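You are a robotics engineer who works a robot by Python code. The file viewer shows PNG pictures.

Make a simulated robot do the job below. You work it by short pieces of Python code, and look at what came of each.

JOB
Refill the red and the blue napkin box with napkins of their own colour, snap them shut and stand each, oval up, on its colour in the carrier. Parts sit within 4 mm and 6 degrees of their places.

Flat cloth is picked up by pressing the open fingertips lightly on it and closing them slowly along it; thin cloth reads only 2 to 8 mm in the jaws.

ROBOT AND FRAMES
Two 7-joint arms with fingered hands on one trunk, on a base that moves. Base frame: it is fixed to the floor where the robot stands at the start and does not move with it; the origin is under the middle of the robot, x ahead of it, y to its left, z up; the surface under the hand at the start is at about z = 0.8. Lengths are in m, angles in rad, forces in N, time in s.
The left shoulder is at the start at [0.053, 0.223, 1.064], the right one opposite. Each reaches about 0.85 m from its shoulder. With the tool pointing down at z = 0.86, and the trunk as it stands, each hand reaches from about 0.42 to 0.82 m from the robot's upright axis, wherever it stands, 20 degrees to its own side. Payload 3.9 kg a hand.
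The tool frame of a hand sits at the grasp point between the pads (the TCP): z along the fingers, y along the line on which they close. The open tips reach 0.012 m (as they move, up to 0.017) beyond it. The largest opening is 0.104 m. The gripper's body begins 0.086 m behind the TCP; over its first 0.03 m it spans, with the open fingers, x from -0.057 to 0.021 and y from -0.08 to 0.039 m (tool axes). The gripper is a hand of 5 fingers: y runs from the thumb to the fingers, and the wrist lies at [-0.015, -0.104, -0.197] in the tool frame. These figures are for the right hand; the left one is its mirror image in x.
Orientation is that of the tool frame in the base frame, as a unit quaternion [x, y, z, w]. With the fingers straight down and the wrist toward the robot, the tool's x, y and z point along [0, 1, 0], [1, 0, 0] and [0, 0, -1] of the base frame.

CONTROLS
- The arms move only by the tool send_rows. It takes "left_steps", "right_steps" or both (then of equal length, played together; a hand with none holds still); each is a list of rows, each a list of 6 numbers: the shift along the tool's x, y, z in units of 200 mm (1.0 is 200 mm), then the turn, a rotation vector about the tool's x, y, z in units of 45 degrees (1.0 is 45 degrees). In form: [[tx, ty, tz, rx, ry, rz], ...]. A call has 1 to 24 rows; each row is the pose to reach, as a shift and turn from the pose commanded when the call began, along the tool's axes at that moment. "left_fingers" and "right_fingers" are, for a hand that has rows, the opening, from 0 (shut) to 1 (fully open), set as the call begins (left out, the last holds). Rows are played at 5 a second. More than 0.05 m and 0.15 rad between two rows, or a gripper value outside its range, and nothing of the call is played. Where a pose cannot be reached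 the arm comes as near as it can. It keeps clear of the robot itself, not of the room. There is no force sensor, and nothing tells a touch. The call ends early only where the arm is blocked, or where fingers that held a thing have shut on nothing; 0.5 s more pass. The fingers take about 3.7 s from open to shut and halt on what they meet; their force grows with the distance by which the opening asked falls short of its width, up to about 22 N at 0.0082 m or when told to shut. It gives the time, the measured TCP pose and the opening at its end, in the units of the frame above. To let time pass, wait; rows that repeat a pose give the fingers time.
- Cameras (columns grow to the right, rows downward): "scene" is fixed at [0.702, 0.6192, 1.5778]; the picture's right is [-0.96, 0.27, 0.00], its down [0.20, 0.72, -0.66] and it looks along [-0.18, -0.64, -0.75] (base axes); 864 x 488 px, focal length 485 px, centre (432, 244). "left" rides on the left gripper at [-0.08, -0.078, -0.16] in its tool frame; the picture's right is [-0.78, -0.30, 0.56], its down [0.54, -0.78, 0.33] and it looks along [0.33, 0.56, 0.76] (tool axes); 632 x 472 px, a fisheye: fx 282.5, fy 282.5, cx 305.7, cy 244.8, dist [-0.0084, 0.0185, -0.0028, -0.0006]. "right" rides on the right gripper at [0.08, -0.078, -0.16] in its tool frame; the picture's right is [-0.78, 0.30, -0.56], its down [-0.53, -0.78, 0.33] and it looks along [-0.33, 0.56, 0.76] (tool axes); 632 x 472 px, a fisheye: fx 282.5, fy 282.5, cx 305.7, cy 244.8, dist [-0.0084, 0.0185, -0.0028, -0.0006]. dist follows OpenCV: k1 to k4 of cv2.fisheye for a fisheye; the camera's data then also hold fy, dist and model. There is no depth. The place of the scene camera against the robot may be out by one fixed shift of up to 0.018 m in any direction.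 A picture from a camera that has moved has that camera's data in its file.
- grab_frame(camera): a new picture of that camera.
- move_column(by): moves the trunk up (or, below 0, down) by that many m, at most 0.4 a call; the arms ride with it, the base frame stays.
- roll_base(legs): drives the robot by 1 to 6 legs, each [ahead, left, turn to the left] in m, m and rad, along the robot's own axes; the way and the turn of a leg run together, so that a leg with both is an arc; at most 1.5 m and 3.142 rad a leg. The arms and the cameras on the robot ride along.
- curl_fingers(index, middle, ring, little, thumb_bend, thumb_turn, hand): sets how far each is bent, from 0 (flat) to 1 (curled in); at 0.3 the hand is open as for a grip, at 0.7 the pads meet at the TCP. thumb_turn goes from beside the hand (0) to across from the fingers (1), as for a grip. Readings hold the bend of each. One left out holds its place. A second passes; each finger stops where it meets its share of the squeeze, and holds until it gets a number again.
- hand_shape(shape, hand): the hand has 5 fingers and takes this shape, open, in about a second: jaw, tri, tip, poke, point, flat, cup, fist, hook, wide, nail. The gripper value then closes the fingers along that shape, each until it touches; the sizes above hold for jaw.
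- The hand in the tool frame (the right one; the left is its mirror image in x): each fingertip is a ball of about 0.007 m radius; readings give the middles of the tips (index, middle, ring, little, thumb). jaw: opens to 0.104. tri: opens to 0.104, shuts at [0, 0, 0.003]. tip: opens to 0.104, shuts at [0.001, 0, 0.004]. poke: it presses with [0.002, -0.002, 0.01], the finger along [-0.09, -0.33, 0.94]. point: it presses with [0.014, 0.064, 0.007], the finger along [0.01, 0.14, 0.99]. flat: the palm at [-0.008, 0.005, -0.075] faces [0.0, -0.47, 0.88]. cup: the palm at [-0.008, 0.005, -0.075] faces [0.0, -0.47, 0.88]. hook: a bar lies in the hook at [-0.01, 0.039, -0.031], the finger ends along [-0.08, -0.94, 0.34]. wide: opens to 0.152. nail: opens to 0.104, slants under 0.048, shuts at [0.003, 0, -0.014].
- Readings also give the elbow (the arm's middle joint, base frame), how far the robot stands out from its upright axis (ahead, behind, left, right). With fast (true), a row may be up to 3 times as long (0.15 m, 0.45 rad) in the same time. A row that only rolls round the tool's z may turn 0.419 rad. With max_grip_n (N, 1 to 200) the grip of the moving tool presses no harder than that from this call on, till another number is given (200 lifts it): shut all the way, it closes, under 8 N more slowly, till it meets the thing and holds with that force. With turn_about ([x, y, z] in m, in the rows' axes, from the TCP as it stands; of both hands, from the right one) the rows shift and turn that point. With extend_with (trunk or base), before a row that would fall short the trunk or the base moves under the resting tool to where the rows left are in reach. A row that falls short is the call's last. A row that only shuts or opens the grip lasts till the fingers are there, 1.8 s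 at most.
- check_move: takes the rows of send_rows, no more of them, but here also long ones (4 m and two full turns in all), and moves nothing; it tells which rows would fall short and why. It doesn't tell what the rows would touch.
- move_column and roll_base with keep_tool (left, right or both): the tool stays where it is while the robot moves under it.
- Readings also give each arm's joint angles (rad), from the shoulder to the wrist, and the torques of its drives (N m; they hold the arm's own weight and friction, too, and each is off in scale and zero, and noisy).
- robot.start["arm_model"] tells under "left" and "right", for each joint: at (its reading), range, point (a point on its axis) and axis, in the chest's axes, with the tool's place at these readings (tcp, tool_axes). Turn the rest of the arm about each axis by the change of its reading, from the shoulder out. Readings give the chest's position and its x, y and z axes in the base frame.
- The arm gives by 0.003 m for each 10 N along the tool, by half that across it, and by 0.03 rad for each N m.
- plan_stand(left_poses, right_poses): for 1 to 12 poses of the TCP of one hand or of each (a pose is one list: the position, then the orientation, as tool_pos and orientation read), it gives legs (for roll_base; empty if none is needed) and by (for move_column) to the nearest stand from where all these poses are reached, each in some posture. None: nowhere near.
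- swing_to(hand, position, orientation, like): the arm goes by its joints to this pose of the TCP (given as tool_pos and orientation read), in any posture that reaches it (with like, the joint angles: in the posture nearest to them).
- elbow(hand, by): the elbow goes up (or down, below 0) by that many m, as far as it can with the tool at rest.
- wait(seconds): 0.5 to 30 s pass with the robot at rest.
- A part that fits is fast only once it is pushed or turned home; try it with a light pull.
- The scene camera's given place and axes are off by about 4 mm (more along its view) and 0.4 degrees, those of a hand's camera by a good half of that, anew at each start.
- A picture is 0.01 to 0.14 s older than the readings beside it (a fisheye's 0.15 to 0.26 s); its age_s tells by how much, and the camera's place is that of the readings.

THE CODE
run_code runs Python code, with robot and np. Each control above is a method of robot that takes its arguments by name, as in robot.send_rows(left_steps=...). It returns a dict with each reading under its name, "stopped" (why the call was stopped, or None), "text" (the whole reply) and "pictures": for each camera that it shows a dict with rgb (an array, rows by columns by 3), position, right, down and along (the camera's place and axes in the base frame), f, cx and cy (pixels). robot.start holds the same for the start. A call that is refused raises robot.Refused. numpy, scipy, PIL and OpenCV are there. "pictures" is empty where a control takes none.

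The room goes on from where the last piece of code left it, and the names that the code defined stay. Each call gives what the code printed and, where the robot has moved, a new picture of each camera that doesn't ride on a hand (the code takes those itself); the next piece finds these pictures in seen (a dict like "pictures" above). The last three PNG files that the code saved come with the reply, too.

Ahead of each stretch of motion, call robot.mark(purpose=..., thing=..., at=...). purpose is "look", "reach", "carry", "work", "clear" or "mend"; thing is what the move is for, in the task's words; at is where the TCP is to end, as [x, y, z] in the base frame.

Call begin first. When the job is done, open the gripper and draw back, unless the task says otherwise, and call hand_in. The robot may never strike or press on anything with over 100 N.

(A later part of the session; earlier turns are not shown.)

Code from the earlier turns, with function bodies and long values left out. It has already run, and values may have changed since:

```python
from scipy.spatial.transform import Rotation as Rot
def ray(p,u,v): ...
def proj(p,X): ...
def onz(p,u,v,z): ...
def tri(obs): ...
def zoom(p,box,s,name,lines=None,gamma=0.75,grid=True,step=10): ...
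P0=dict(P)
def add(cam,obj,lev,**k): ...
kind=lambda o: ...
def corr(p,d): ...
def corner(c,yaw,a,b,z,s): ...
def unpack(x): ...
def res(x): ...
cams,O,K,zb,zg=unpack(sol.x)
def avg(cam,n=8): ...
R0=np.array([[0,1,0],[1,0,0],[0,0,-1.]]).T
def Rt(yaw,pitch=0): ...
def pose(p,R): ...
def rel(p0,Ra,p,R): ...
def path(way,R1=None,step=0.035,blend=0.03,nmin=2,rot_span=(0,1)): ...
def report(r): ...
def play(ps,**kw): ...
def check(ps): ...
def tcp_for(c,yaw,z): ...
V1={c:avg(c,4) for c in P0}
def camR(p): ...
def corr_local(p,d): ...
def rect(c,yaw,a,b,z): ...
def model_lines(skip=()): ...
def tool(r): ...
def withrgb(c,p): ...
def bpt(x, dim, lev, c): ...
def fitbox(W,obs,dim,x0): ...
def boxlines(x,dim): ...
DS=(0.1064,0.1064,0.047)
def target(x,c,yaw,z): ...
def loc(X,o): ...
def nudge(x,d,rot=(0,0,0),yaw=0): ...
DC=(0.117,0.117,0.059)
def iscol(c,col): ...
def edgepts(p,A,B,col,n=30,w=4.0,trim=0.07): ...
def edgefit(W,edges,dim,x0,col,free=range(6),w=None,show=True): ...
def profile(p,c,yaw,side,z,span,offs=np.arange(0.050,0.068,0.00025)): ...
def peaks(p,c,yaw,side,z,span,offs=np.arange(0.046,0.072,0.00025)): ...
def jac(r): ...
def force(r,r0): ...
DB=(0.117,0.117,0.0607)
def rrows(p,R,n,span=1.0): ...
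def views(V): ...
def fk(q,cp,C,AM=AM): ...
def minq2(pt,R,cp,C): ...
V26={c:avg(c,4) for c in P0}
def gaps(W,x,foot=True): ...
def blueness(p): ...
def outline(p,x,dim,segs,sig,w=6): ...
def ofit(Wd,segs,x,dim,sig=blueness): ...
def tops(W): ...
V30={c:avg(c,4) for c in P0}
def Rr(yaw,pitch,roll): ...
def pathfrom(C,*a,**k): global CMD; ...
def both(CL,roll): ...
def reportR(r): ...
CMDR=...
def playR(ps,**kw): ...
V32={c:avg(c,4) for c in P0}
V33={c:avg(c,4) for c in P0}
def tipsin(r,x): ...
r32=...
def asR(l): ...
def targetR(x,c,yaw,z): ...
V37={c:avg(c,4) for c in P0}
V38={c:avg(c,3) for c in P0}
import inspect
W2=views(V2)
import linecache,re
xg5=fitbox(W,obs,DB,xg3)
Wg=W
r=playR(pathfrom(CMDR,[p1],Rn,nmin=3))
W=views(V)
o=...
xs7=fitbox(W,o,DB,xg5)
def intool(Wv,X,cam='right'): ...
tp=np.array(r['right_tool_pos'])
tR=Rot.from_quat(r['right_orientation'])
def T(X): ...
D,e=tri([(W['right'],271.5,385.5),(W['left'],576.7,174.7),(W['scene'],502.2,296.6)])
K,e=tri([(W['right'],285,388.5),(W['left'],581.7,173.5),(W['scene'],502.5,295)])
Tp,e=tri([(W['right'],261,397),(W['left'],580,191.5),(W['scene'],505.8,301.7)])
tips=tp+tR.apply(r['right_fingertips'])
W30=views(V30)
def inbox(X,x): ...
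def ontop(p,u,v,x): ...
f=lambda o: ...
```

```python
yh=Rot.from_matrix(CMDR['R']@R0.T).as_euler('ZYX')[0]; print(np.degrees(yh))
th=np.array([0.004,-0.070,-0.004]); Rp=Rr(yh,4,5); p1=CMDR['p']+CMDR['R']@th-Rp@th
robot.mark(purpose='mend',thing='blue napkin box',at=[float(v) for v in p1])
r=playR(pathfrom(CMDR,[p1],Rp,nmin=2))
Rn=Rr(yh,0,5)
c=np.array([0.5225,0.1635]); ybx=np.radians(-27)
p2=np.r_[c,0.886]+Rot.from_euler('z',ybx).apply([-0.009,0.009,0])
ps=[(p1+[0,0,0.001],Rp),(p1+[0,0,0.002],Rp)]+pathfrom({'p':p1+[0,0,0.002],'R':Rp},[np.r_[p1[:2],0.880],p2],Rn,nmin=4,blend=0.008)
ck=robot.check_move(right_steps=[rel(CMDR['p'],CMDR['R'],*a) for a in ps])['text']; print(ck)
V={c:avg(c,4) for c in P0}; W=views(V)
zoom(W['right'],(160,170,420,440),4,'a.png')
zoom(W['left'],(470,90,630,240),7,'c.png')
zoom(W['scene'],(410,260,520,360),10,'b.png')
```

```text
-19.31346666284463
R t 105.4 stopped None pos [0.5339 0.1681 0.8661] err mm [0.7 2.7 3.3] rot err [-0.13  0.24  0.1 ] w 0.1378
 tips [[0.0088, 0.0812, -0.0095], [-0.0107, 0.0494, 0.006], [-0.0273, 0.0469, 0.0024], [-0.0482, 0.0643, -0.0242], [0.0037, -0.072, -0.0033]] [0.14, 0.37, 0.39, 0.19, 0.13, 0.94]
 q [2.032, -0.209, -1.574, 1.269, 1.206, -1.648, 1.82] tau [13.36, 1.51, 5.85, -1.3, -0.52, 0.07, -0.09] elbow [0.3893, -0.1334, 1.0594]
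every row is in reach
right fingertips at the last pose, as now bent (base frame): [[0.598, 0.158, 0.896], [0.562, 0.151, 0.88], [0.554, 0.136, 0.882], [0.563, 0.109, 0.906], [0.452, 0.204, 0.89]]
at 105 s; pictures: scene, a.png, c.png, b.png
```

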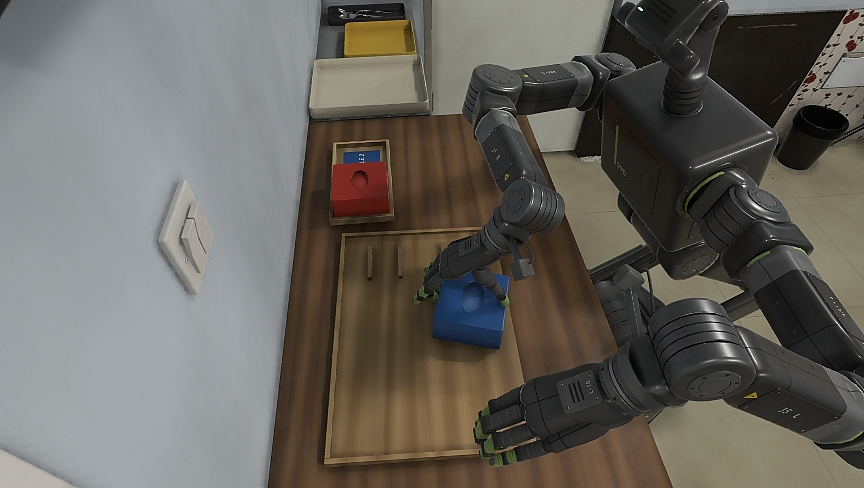

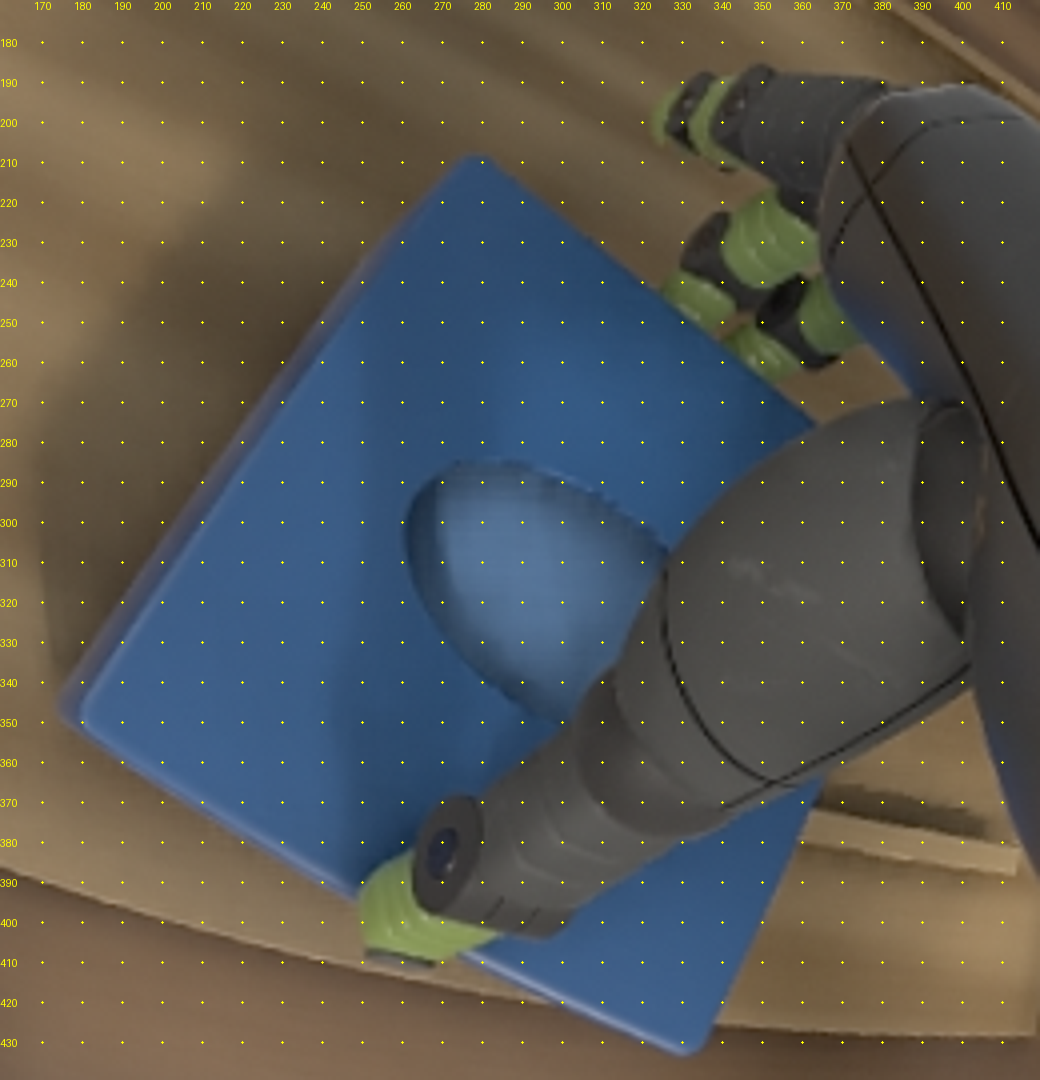

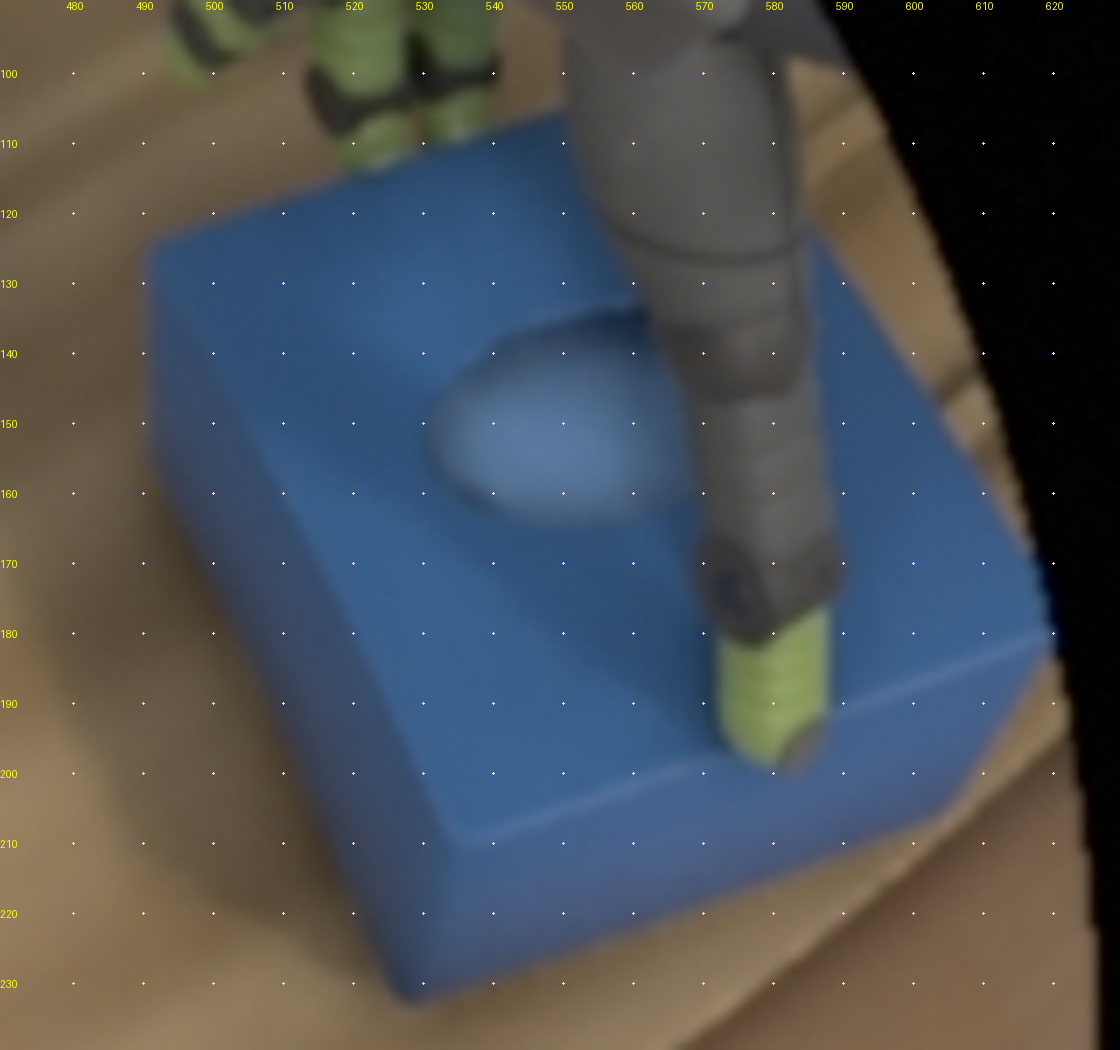

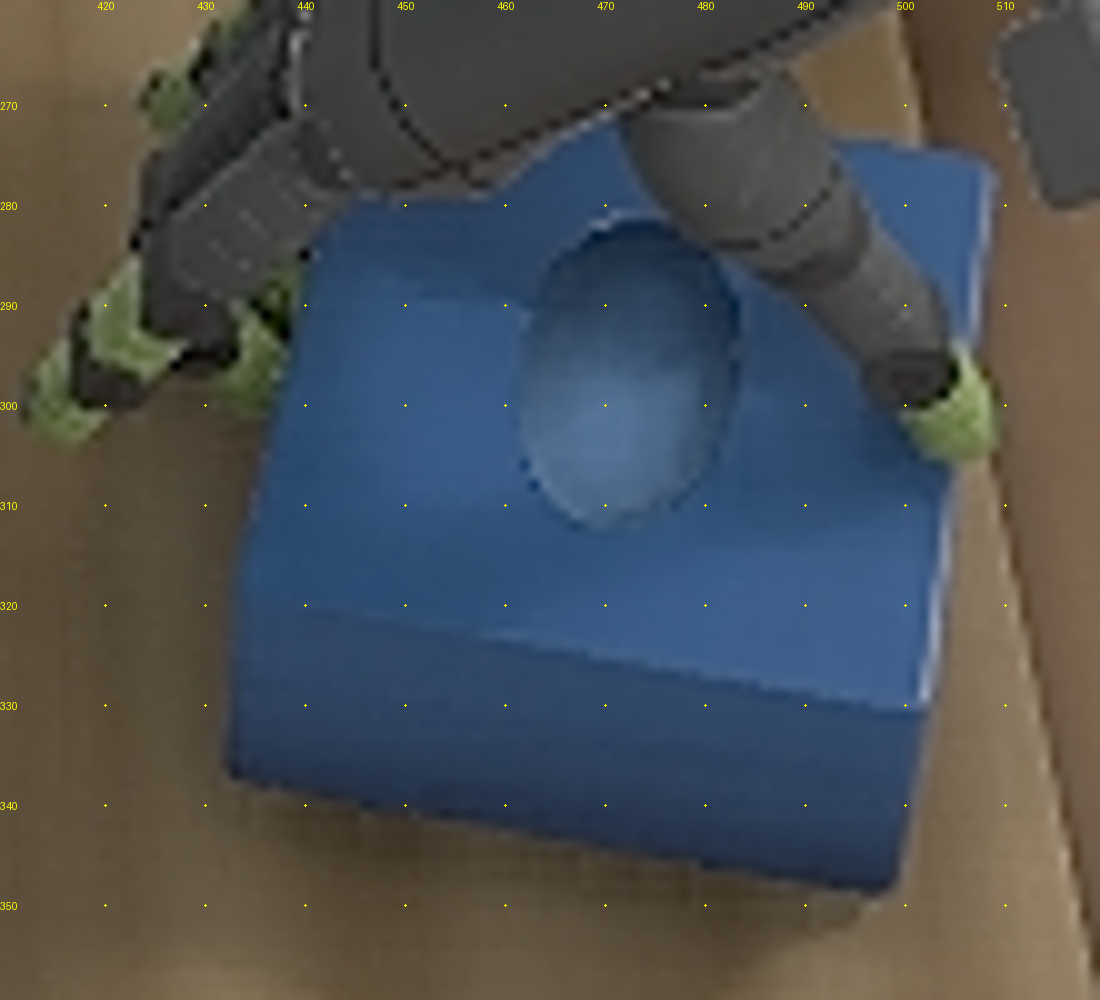

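```python
c=np.array([0.5175,0.1640]); ybx=np.radians(-26.5)
p2=np.r_[c,0.886]+Rot.from_euler('z',ybx).apply([-0.010,0.009,0])
ps=[(p1+[0,0,0.001],Rp),(p1+[0,0,0.003],Rp)]+pathfrom({'p':p1+[0,0,0.003],'R':Rp},[np.r_[p1[:2],0.882],p2],Rn,nmin=5,blend=0.008)
robot.mark(purpose='mend',thing='blue napkin box',at=[float(p2[0]),float(p2[1]),0.858])
r=playR(ps,right_fingers=0.95)
r=robot.curl_fingers(index=0.11,middle=0.18,ring=0.17,little=0.06,thumb_bend=0.315,thumb_turn=1.0,hand='right'); reportR(r)
V={c:avg(c,4) for c in P0}; W=views(V)
zoom(W['right'],(160,170,420,440),4,'a.png')
zoom(W['left'],(470,70,630,240),6,'c.png')
zoom(W['scene'],(410,255,530,360),9,'b.png')
```

```text
R t 107.2 stopped None pos [0.5111 0.1795 0.8861] err mm [-1.5  3.   0.1] rot err [0.03 0.11 0.01] w 0.1446
 tips [[0.0062, 0.0788, -0.0111], [-0.0105, 0.0793, -0.0106], [-0.0266, 0.0804, -0.0141], [-0.0454, 0.0748, -0.0346], [0.0007, -0.0798, -0.0123]] [0.17, 0.19, 0.16, 0.03, 0.0, 1.0]
 q [2.096, -0.251, -1.578, 1.314, 1.211, -1.695, 1.89] tau [12.87, 2.75, 6.08, -2.02, -0.87, 0.03, -0.08] elbow [0.3809, -0.1234, 1.0806]
R t 108.4 stopped None pos [0.5115 0.1793 0.8857] err mm [-1.1  2.8 -0.3] rot err [-0.2   0.22  0.1 ] w 0.1243
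 tips [[0.0088, 0.0804, -0.0098], [-0.0115, 0.0722, 0.0004], [-0.0291, 0.0742, -0.0057], [-0.0518, 0.0754, -0.0349], [0.0009, -0.0577, 0.0021]] [0.15, 0.23, 0.2, 0.01, 0.34, 1.0]
 q [2.096, -0.251, -1.578, 1.314, 1.211, -1.695, 1.888] tau [14.08, 3.1, 6.14, -2.21, -0.9, -0.06, -0.04] elbow [0.3809, -0.1234, 1.0806]
at 108 s; pictures: scene, a.png, c.png, b.png
```

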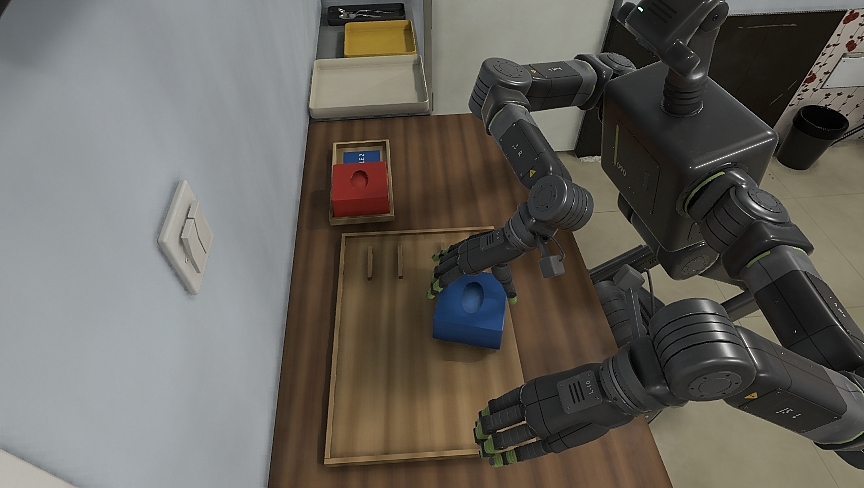

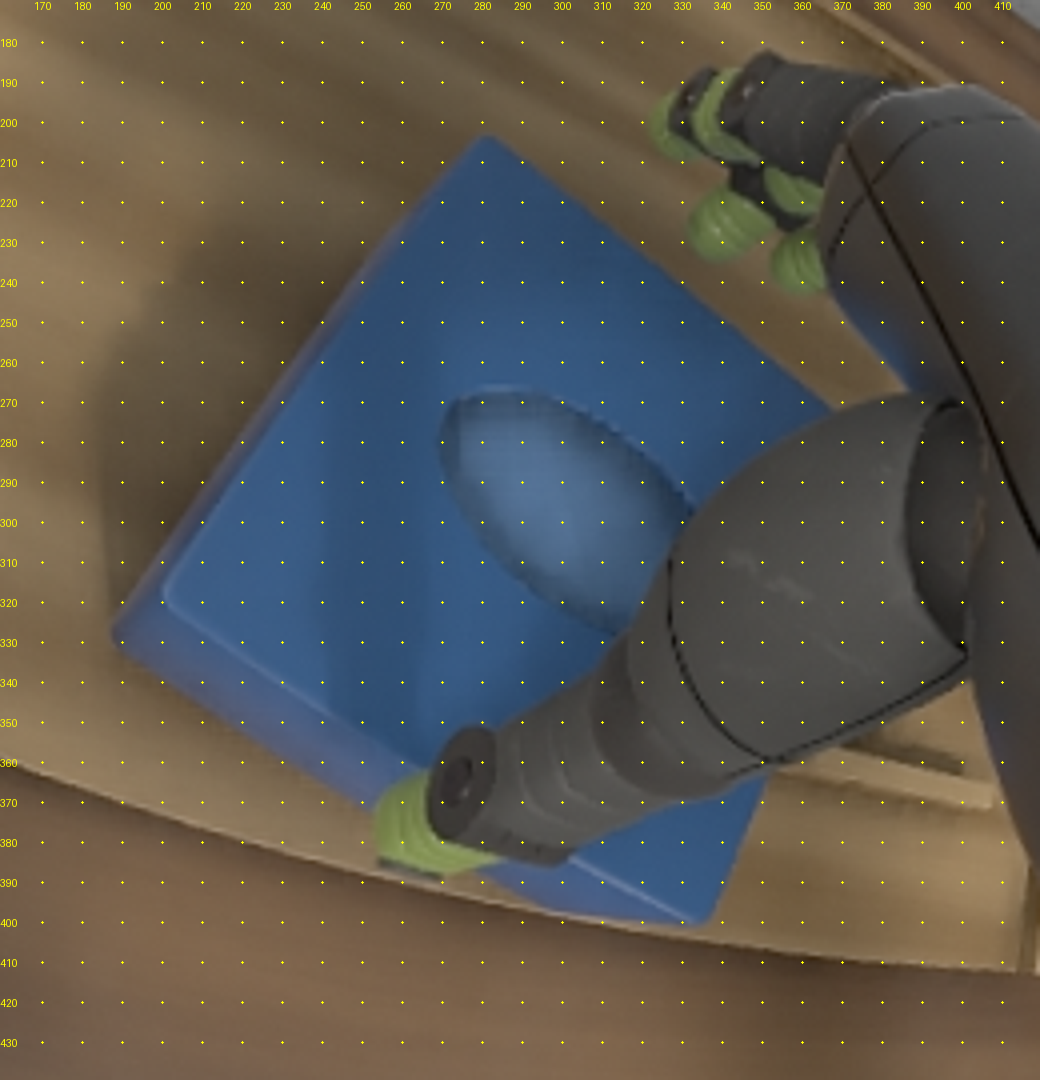

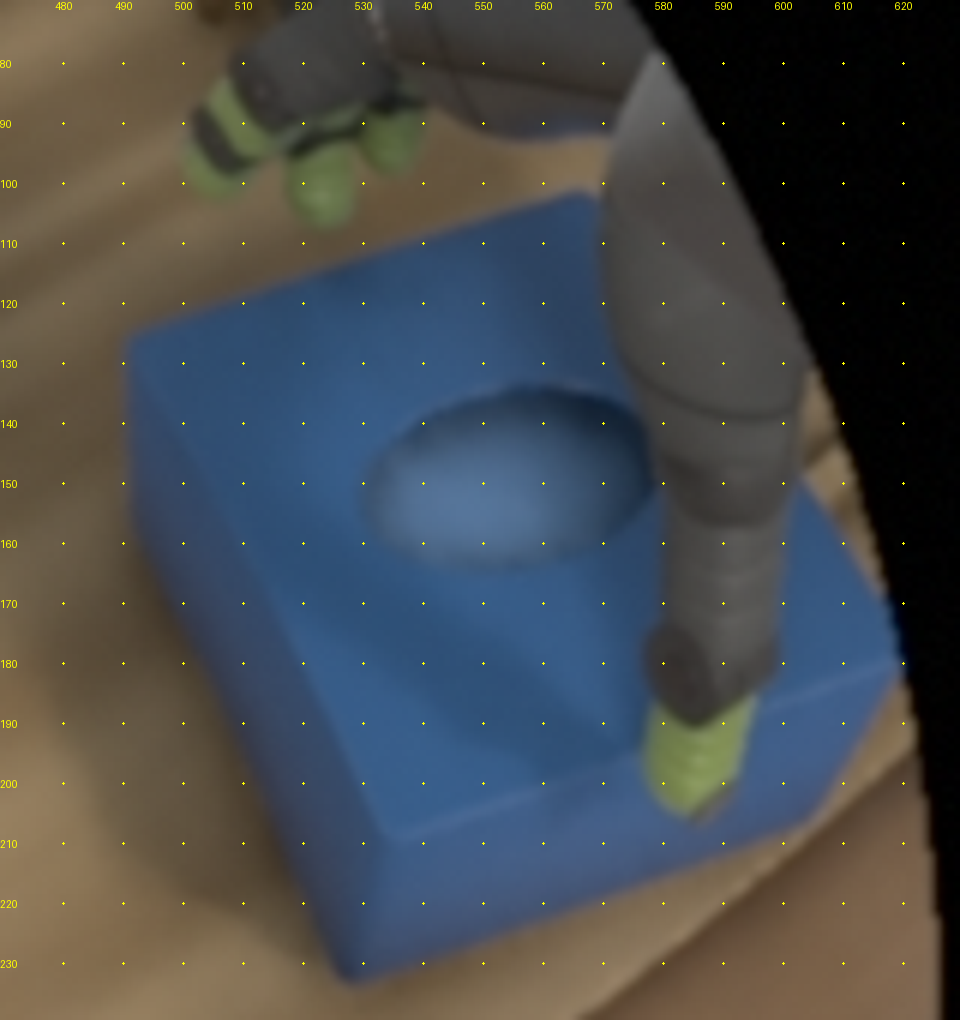

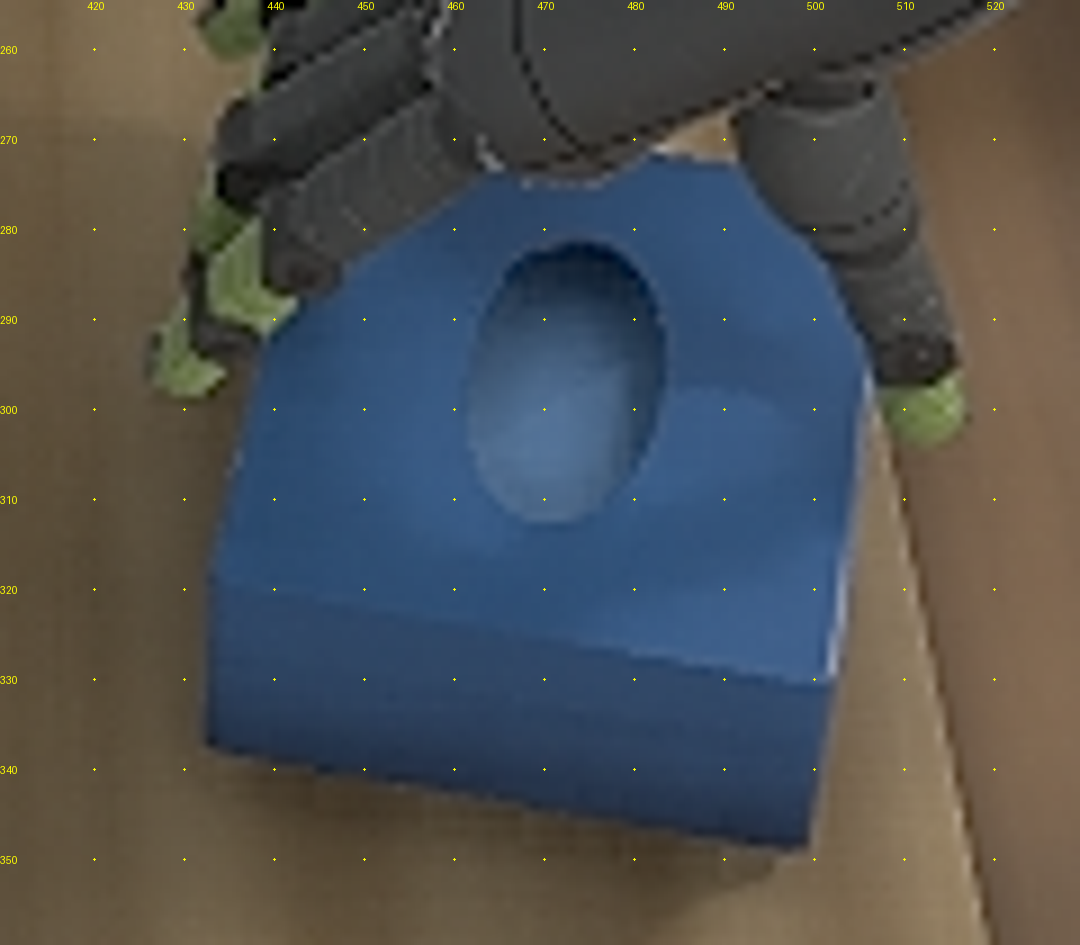

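```python
o={'right':dict(tFL=(281,201.5),tNL=(199,319.7),tNR=(336.3,402),bNL=(185.5,330)),
'left':dict(tFL=(490,125),tFR=(567,100.7),tNL=(534.7,210),tNR=(620.7,179),bNL=(526.7,234),bNR=(604.5,206)),
'scene':dict(tFL=(432.8,319.3),tNL=(502.5,330.6),bNL=(499.2,349.2),bFL=(432.2,337.6))}
xg8=fitbox(W,o,DB,xg5); print(tipsin(r,xg8))
xg9=fitbox(W,{'right':o['right']},DB,xg5); print(tipsin(r,xg9))
tp=np.array(r['right_tool_pos']); tR=Rot.from_quat(r['right_orientation'])
tips=tp+tR.apply(r['right_fingertips'])
for c in W: print(c,proj(W[c],tips).round(1).tolist())
f=lambda o:T(tri([(W[c],*uv) for c,uv in o.items()])[0])
print('thumb disc',f(dict(right=(274.3,365),left=(582,182),scene=(511,294.5))),'tip',f(dict(right=(264.5,376),left=(584.5,198),scene=(512.3,300))))
print('middle tip',f(dict(right=(340,226.5),left=(523.3,102.5))),'ring',f(dict(right=(360,236),left=(535,93.5))),'index',f(dict(right=(329,202),left=(506,97.5),scene=(430,295))))
print(O.keys()); 
for k in O: print(k,O[k])
```

```text
bottom centre [0.5178 0.1667 0.8106] yaw,pitch,roll [-26.55   0.43   1.5 ] rms 0.68
[ 0.1 -0.4 -0.2  0.  -0.  -0.2  1.  -1.4 -0.2  0.2  0.6  0.2  0.9 -0.2  1.9 -0.2  0.3  0.   0.2  0.3 -0.1  0.4  0.4  0.6 -0.1  1.2  0.5  1.5]
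[[ 66.9  28.9  24.4]
 [ 61.3   8.3  13.1]
 [ 65.5  -9.2  18.2]
 [ 69.8 -33.1  46.1]
 [-69.2   4.1  11.9]]
bottom centre [0.5168 0.1676 0.8106] yaw,pitch,roll [-26.54   1.41   1.95] rms 0.28
[-0.3  0.2  0.   0.1  0.3  0.2 -0.  -0.6]
[[ 66.7  29.2  25.4]
 [ 61.3   8.5  14.1]
 [ 65.5  -9.   19.5]
 [ 69.3 -32.7  47.6]
 [-69.1   4.2  10.7]]
left [[507.3, 98.6], [524.3, 104.3], [534.5, 95.2], [549.5, 69.7], [587.4, 197.8]]
right [[328.3, 203.6], [336.7, 229.9], [357.0, 237.0], [400.6, 238.5], [268.3, 379.5]]
scene [[431.2, 296.1], [436.7, 291.0], [436.2, 280.9], [436.4, 259.8], [513.0, 301.3]]
thumb disc [ 13.9 -51.3 -26.2] tip [  5.5 -56.8  -2.8]
middle tip [-14.4  78.1   2.2] ring [-32.7  77.7  -4.7] index [  8.6  82.3 -10.5]
dict_keys(['bs', 'rs', 'bb', 'rb', 'bc', 'rc', 'bl', 'rl', 'ca', 'tr'])
bs [ 0.6423  0.0029 -0.1509]
rs [ 0.4977  0.0331 -0.2058]
bb [ 0.5284  0.1768 -0.2586]
rb [ 0.6573  0.1379 -0.1498]
bc [ 0.7026  0.2899 -0.1702]
rc [ 0.5588  0.3199 -0.2585]
bl [ 0.6323 -0.3216 -0.1674]
rl [ 0.6548 -0.1929 -0.169 ]
ca [ 0.6434 -0.2578 -0.1681]
tr [ 0.6042  0.1619 -0.2067]
at 108 s; pictures: none, as the robot has not moved
```

```python
from PIL import Image,ImageDraw
def tile(items,name,box=(235,180,395,420),s=2.6,cols=4):
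    w,h=int((box[2]-box[0])*s),int((box[3]-box[1])*s); rows=(len(items)+cols-1)//cols
    im=Image.new('RGB',(w*cols,h*rows))
    for i,(lab,a,mir) in enumerate(items):
        a=np.clip(255*(np.asarray(a,float)/255)**0.7,0,255).astype('uint8')
        if mir: a=a[:,:612][:,::-1]
        t=Image.fromarray(a).crop(box).resize((w,h),Image.BICUBIC); d=ImageDraw.Draw(t); d.text((4,4),lab,fill=(255,255,0))
        for gx in range(box[0]//20*20,box[2],20):
            for gy in range(box[1]//20*20,box[3],20): d.ellipse([(gx-box[0])*s-1,(gy-box[1])*s-1,(gx-box[0])*s+1,(gy-box[1])*s+1],fill=(255,255,0))
        im.paste(t,((i%cols)*w,(i//cols)*h))
    im.save(name)
G=globals()
tile([(k,G[k]['left']['rgb'],1) for k in ['V7','V8','V14','V16','V25','V26','V28','V30']],'a.png')
tile([('V32',V32['right']['rgb'],0),('V33',V33['right']['rgb'],0),('t99',W2['right']['rgb'],0),('V37',V37['right']['rgb'],0),('V38',V38['right']['rgb'],0),('t103',Wg['right']['rgb'],0),('now',W['right']['rgb'],0),('V1',V1['right']['rgb'],0)],'b.png')
```

```text
at 108 s; pictures: a.png, b.png
```

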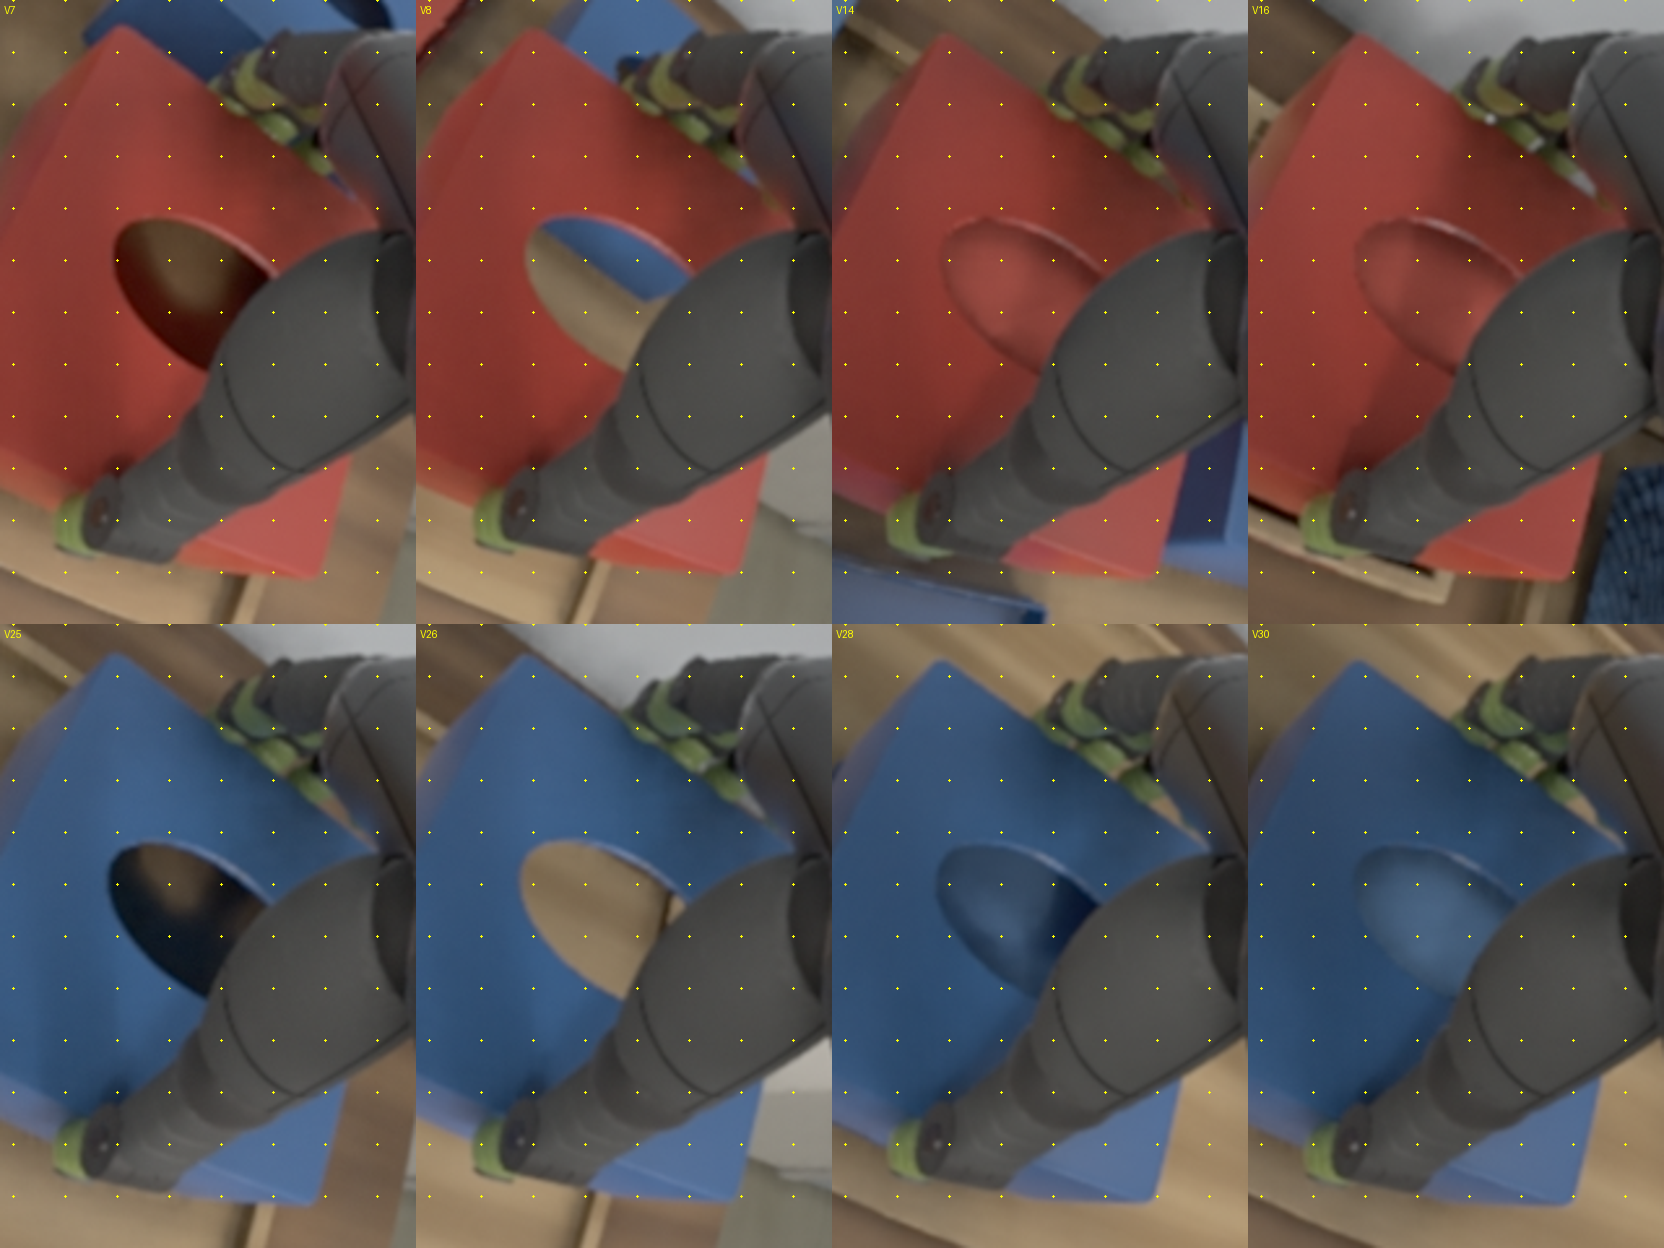

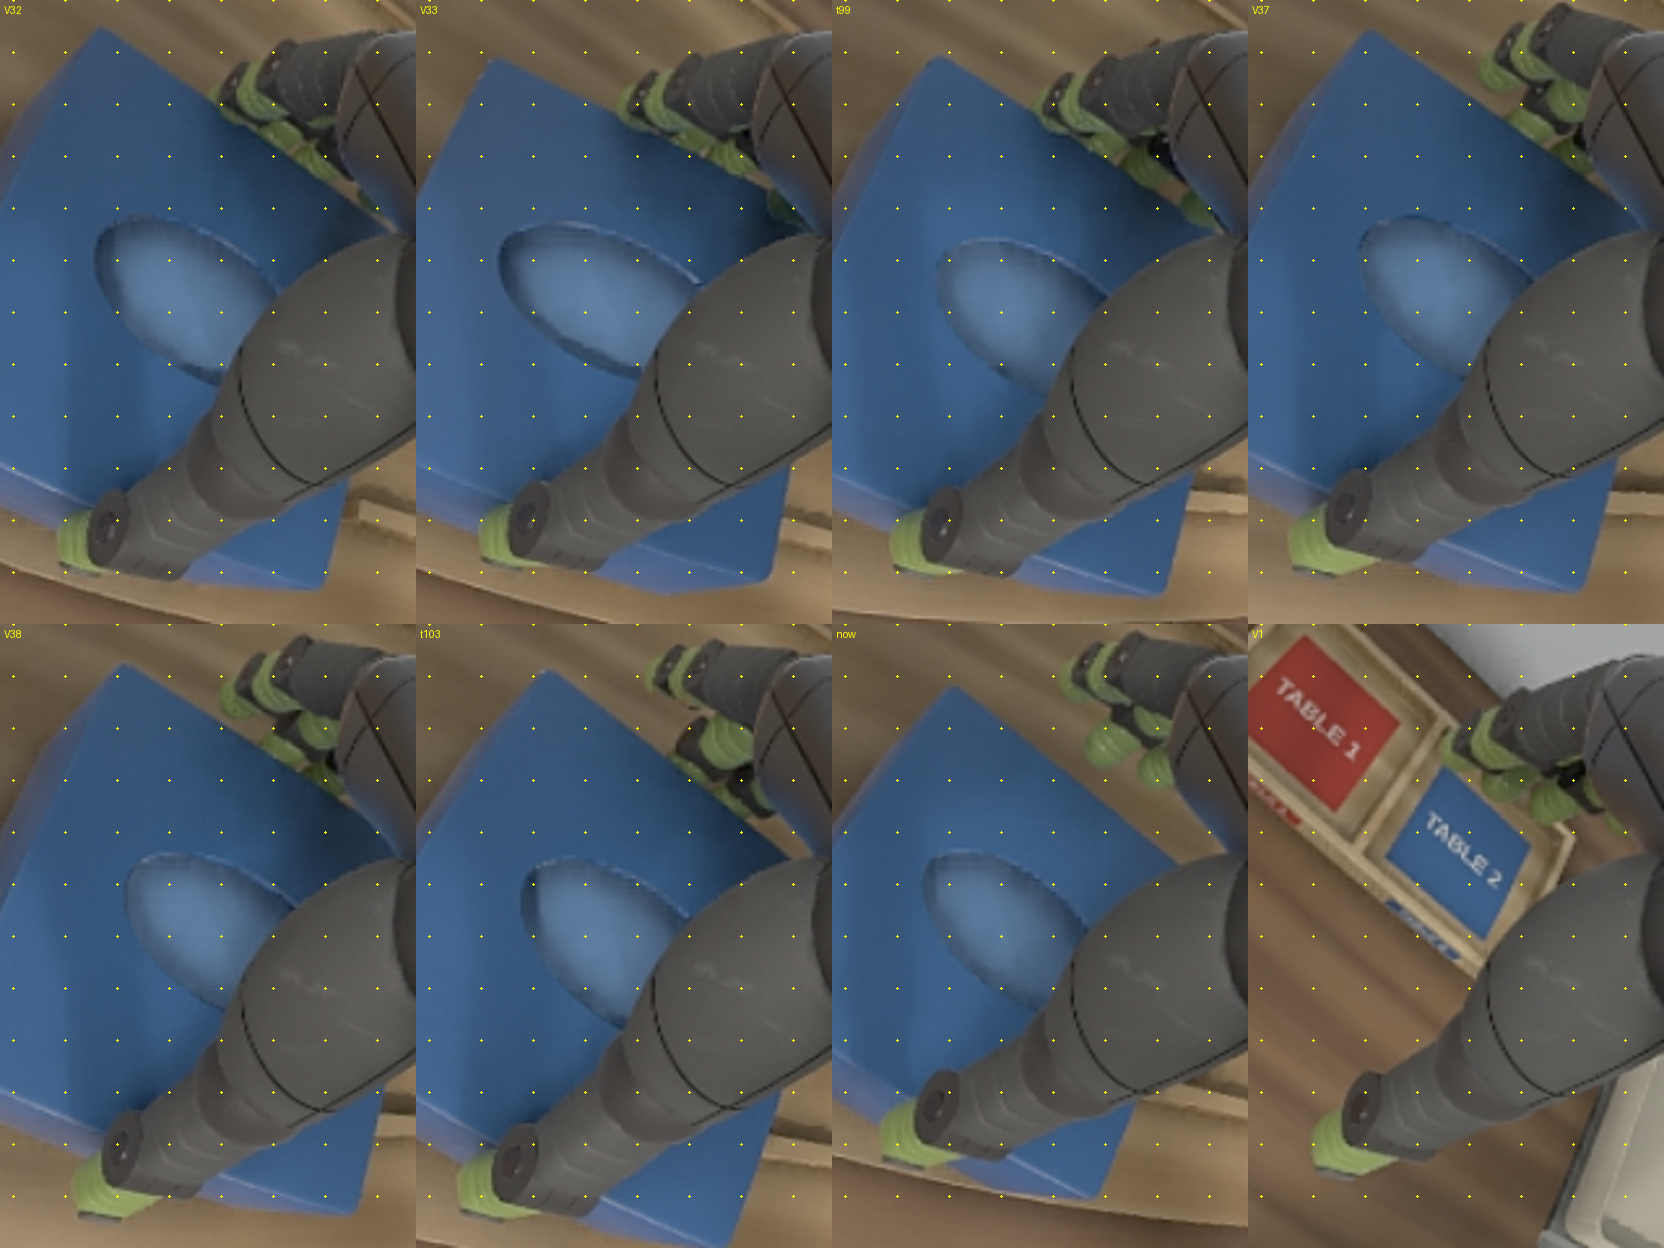

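```python
def tile2(items,name,box,s=2.4,cols=3):
    w,h=int((box[2]-box[0])*s),int((box[3]-box[1])*s); rows=(len(items)+cols-1)//cols
    im=Image.new('RGB',(w*cols,h*rows))
    for i,(lab,p,lines) in enumerate(items):
        zoom(p,box,s,'/tmp/t.jpg',lines=lines,gamma=0.75)
        t=Image.open('/tmp/t.jpg').convert('RGB'); ImageDraw.Draw(t).text((30,20),lab,fill=(255,0,255)); im.paste(t,((i%cols)*w,(i//cols)*h))
    im.save(name)
tile2([(k,views(G[k])['left'],None) for k in ['V7','V16','V25','V30']],'a.png',(230,180,450,420),s=3,cols=2)
tile2([(k,views(G[k])['right'],None) for k in ['V32','V33']],'b.png',(165,180,385,420),s=3,cols=2)
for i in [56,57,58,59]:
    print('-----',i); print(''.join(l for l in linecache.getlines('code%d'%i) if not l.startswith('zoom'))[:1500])
```

```text
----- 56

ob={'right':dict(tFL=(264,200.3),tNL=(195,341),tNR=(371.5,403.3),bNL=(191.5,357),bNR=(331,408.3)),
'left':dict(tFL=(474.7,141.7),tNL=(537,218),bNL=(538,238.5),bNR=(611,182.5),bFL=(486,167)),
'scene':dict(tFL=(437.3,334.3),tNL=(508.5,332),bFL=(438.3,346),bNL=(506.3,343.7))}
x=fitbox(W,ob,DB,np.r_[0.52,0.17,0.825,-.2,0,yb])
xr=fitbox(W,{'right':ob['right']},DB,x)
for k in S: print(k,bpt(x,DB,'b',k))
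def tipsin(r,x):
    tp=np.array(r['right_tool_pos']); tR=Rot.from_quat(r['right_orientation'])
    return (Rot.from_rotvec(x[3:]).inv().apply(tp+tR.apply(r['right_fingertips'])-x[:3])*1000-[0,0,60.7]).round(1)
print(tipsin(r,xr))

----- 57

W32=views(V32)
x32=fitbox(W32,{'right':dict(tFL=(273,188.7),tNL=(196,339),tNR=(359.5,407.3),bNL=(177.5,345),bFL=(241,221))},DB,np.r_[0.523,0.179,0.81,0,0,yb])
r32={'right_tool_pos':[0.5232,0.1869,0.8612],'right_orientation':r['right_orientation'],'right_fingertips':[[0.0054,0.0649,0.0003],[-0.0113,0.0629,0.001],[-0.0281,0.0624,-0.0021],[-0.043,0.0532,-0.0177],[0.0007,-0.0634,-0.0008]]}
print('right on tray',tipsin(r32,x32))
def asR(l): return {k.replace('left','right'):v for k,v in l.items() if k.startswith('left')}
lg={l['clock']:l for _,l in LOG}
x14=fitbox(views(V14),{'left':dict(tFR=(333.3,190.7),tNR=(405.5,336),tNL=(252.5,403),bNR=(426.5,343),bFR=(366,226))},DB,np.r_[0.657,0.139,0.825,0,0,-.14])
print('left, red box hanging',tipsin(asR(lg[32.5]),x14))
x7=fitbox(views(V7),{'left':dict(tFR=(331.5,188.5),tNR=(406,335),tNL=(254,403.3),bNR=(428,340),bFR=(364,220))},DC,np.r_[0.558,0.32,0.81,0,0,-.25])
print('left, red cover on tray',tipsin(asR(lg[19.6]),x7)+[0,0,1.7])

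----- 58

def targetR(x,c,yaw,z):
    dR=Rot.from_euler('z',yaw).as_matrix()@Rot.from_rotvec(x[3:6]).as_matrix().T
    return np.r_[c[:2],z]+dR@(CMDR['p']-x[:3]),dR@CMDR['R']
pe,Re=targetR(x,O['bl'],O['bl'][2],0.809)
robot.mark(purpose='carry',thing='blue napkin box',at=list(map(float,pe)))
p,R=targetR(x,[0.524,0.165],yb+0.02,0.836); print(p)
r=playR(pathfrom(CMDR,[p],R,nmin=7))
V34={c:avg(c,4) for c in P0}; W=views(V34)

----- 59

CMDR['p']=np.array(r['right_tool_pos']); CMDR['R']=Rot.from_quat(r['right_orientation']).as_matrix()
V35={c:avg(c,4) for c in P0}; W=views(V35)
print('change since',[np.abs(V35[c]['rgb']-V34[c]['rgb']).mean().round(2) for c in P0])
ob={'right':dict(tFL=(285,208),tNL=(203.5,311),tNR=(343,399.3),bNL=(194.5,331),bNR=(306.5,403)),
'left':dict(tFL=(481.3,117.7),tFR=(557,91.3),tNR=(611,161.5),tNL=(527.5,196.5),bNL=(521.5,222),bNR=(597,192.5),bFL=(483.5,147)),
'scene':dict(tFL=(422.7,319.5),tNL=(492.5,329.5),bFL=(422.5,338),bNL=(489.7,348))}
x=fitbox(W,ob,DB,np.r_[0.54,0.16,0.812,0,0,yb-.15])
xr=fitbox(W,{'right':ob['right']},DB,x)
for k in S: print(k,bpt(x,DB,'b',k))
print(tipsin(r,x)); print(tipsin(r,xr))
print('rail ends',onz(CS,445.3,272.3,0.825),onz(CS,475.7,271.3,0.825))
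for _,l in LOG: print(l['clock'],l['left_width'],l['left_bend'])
at 108 s; pictures: a.png, b.png
```

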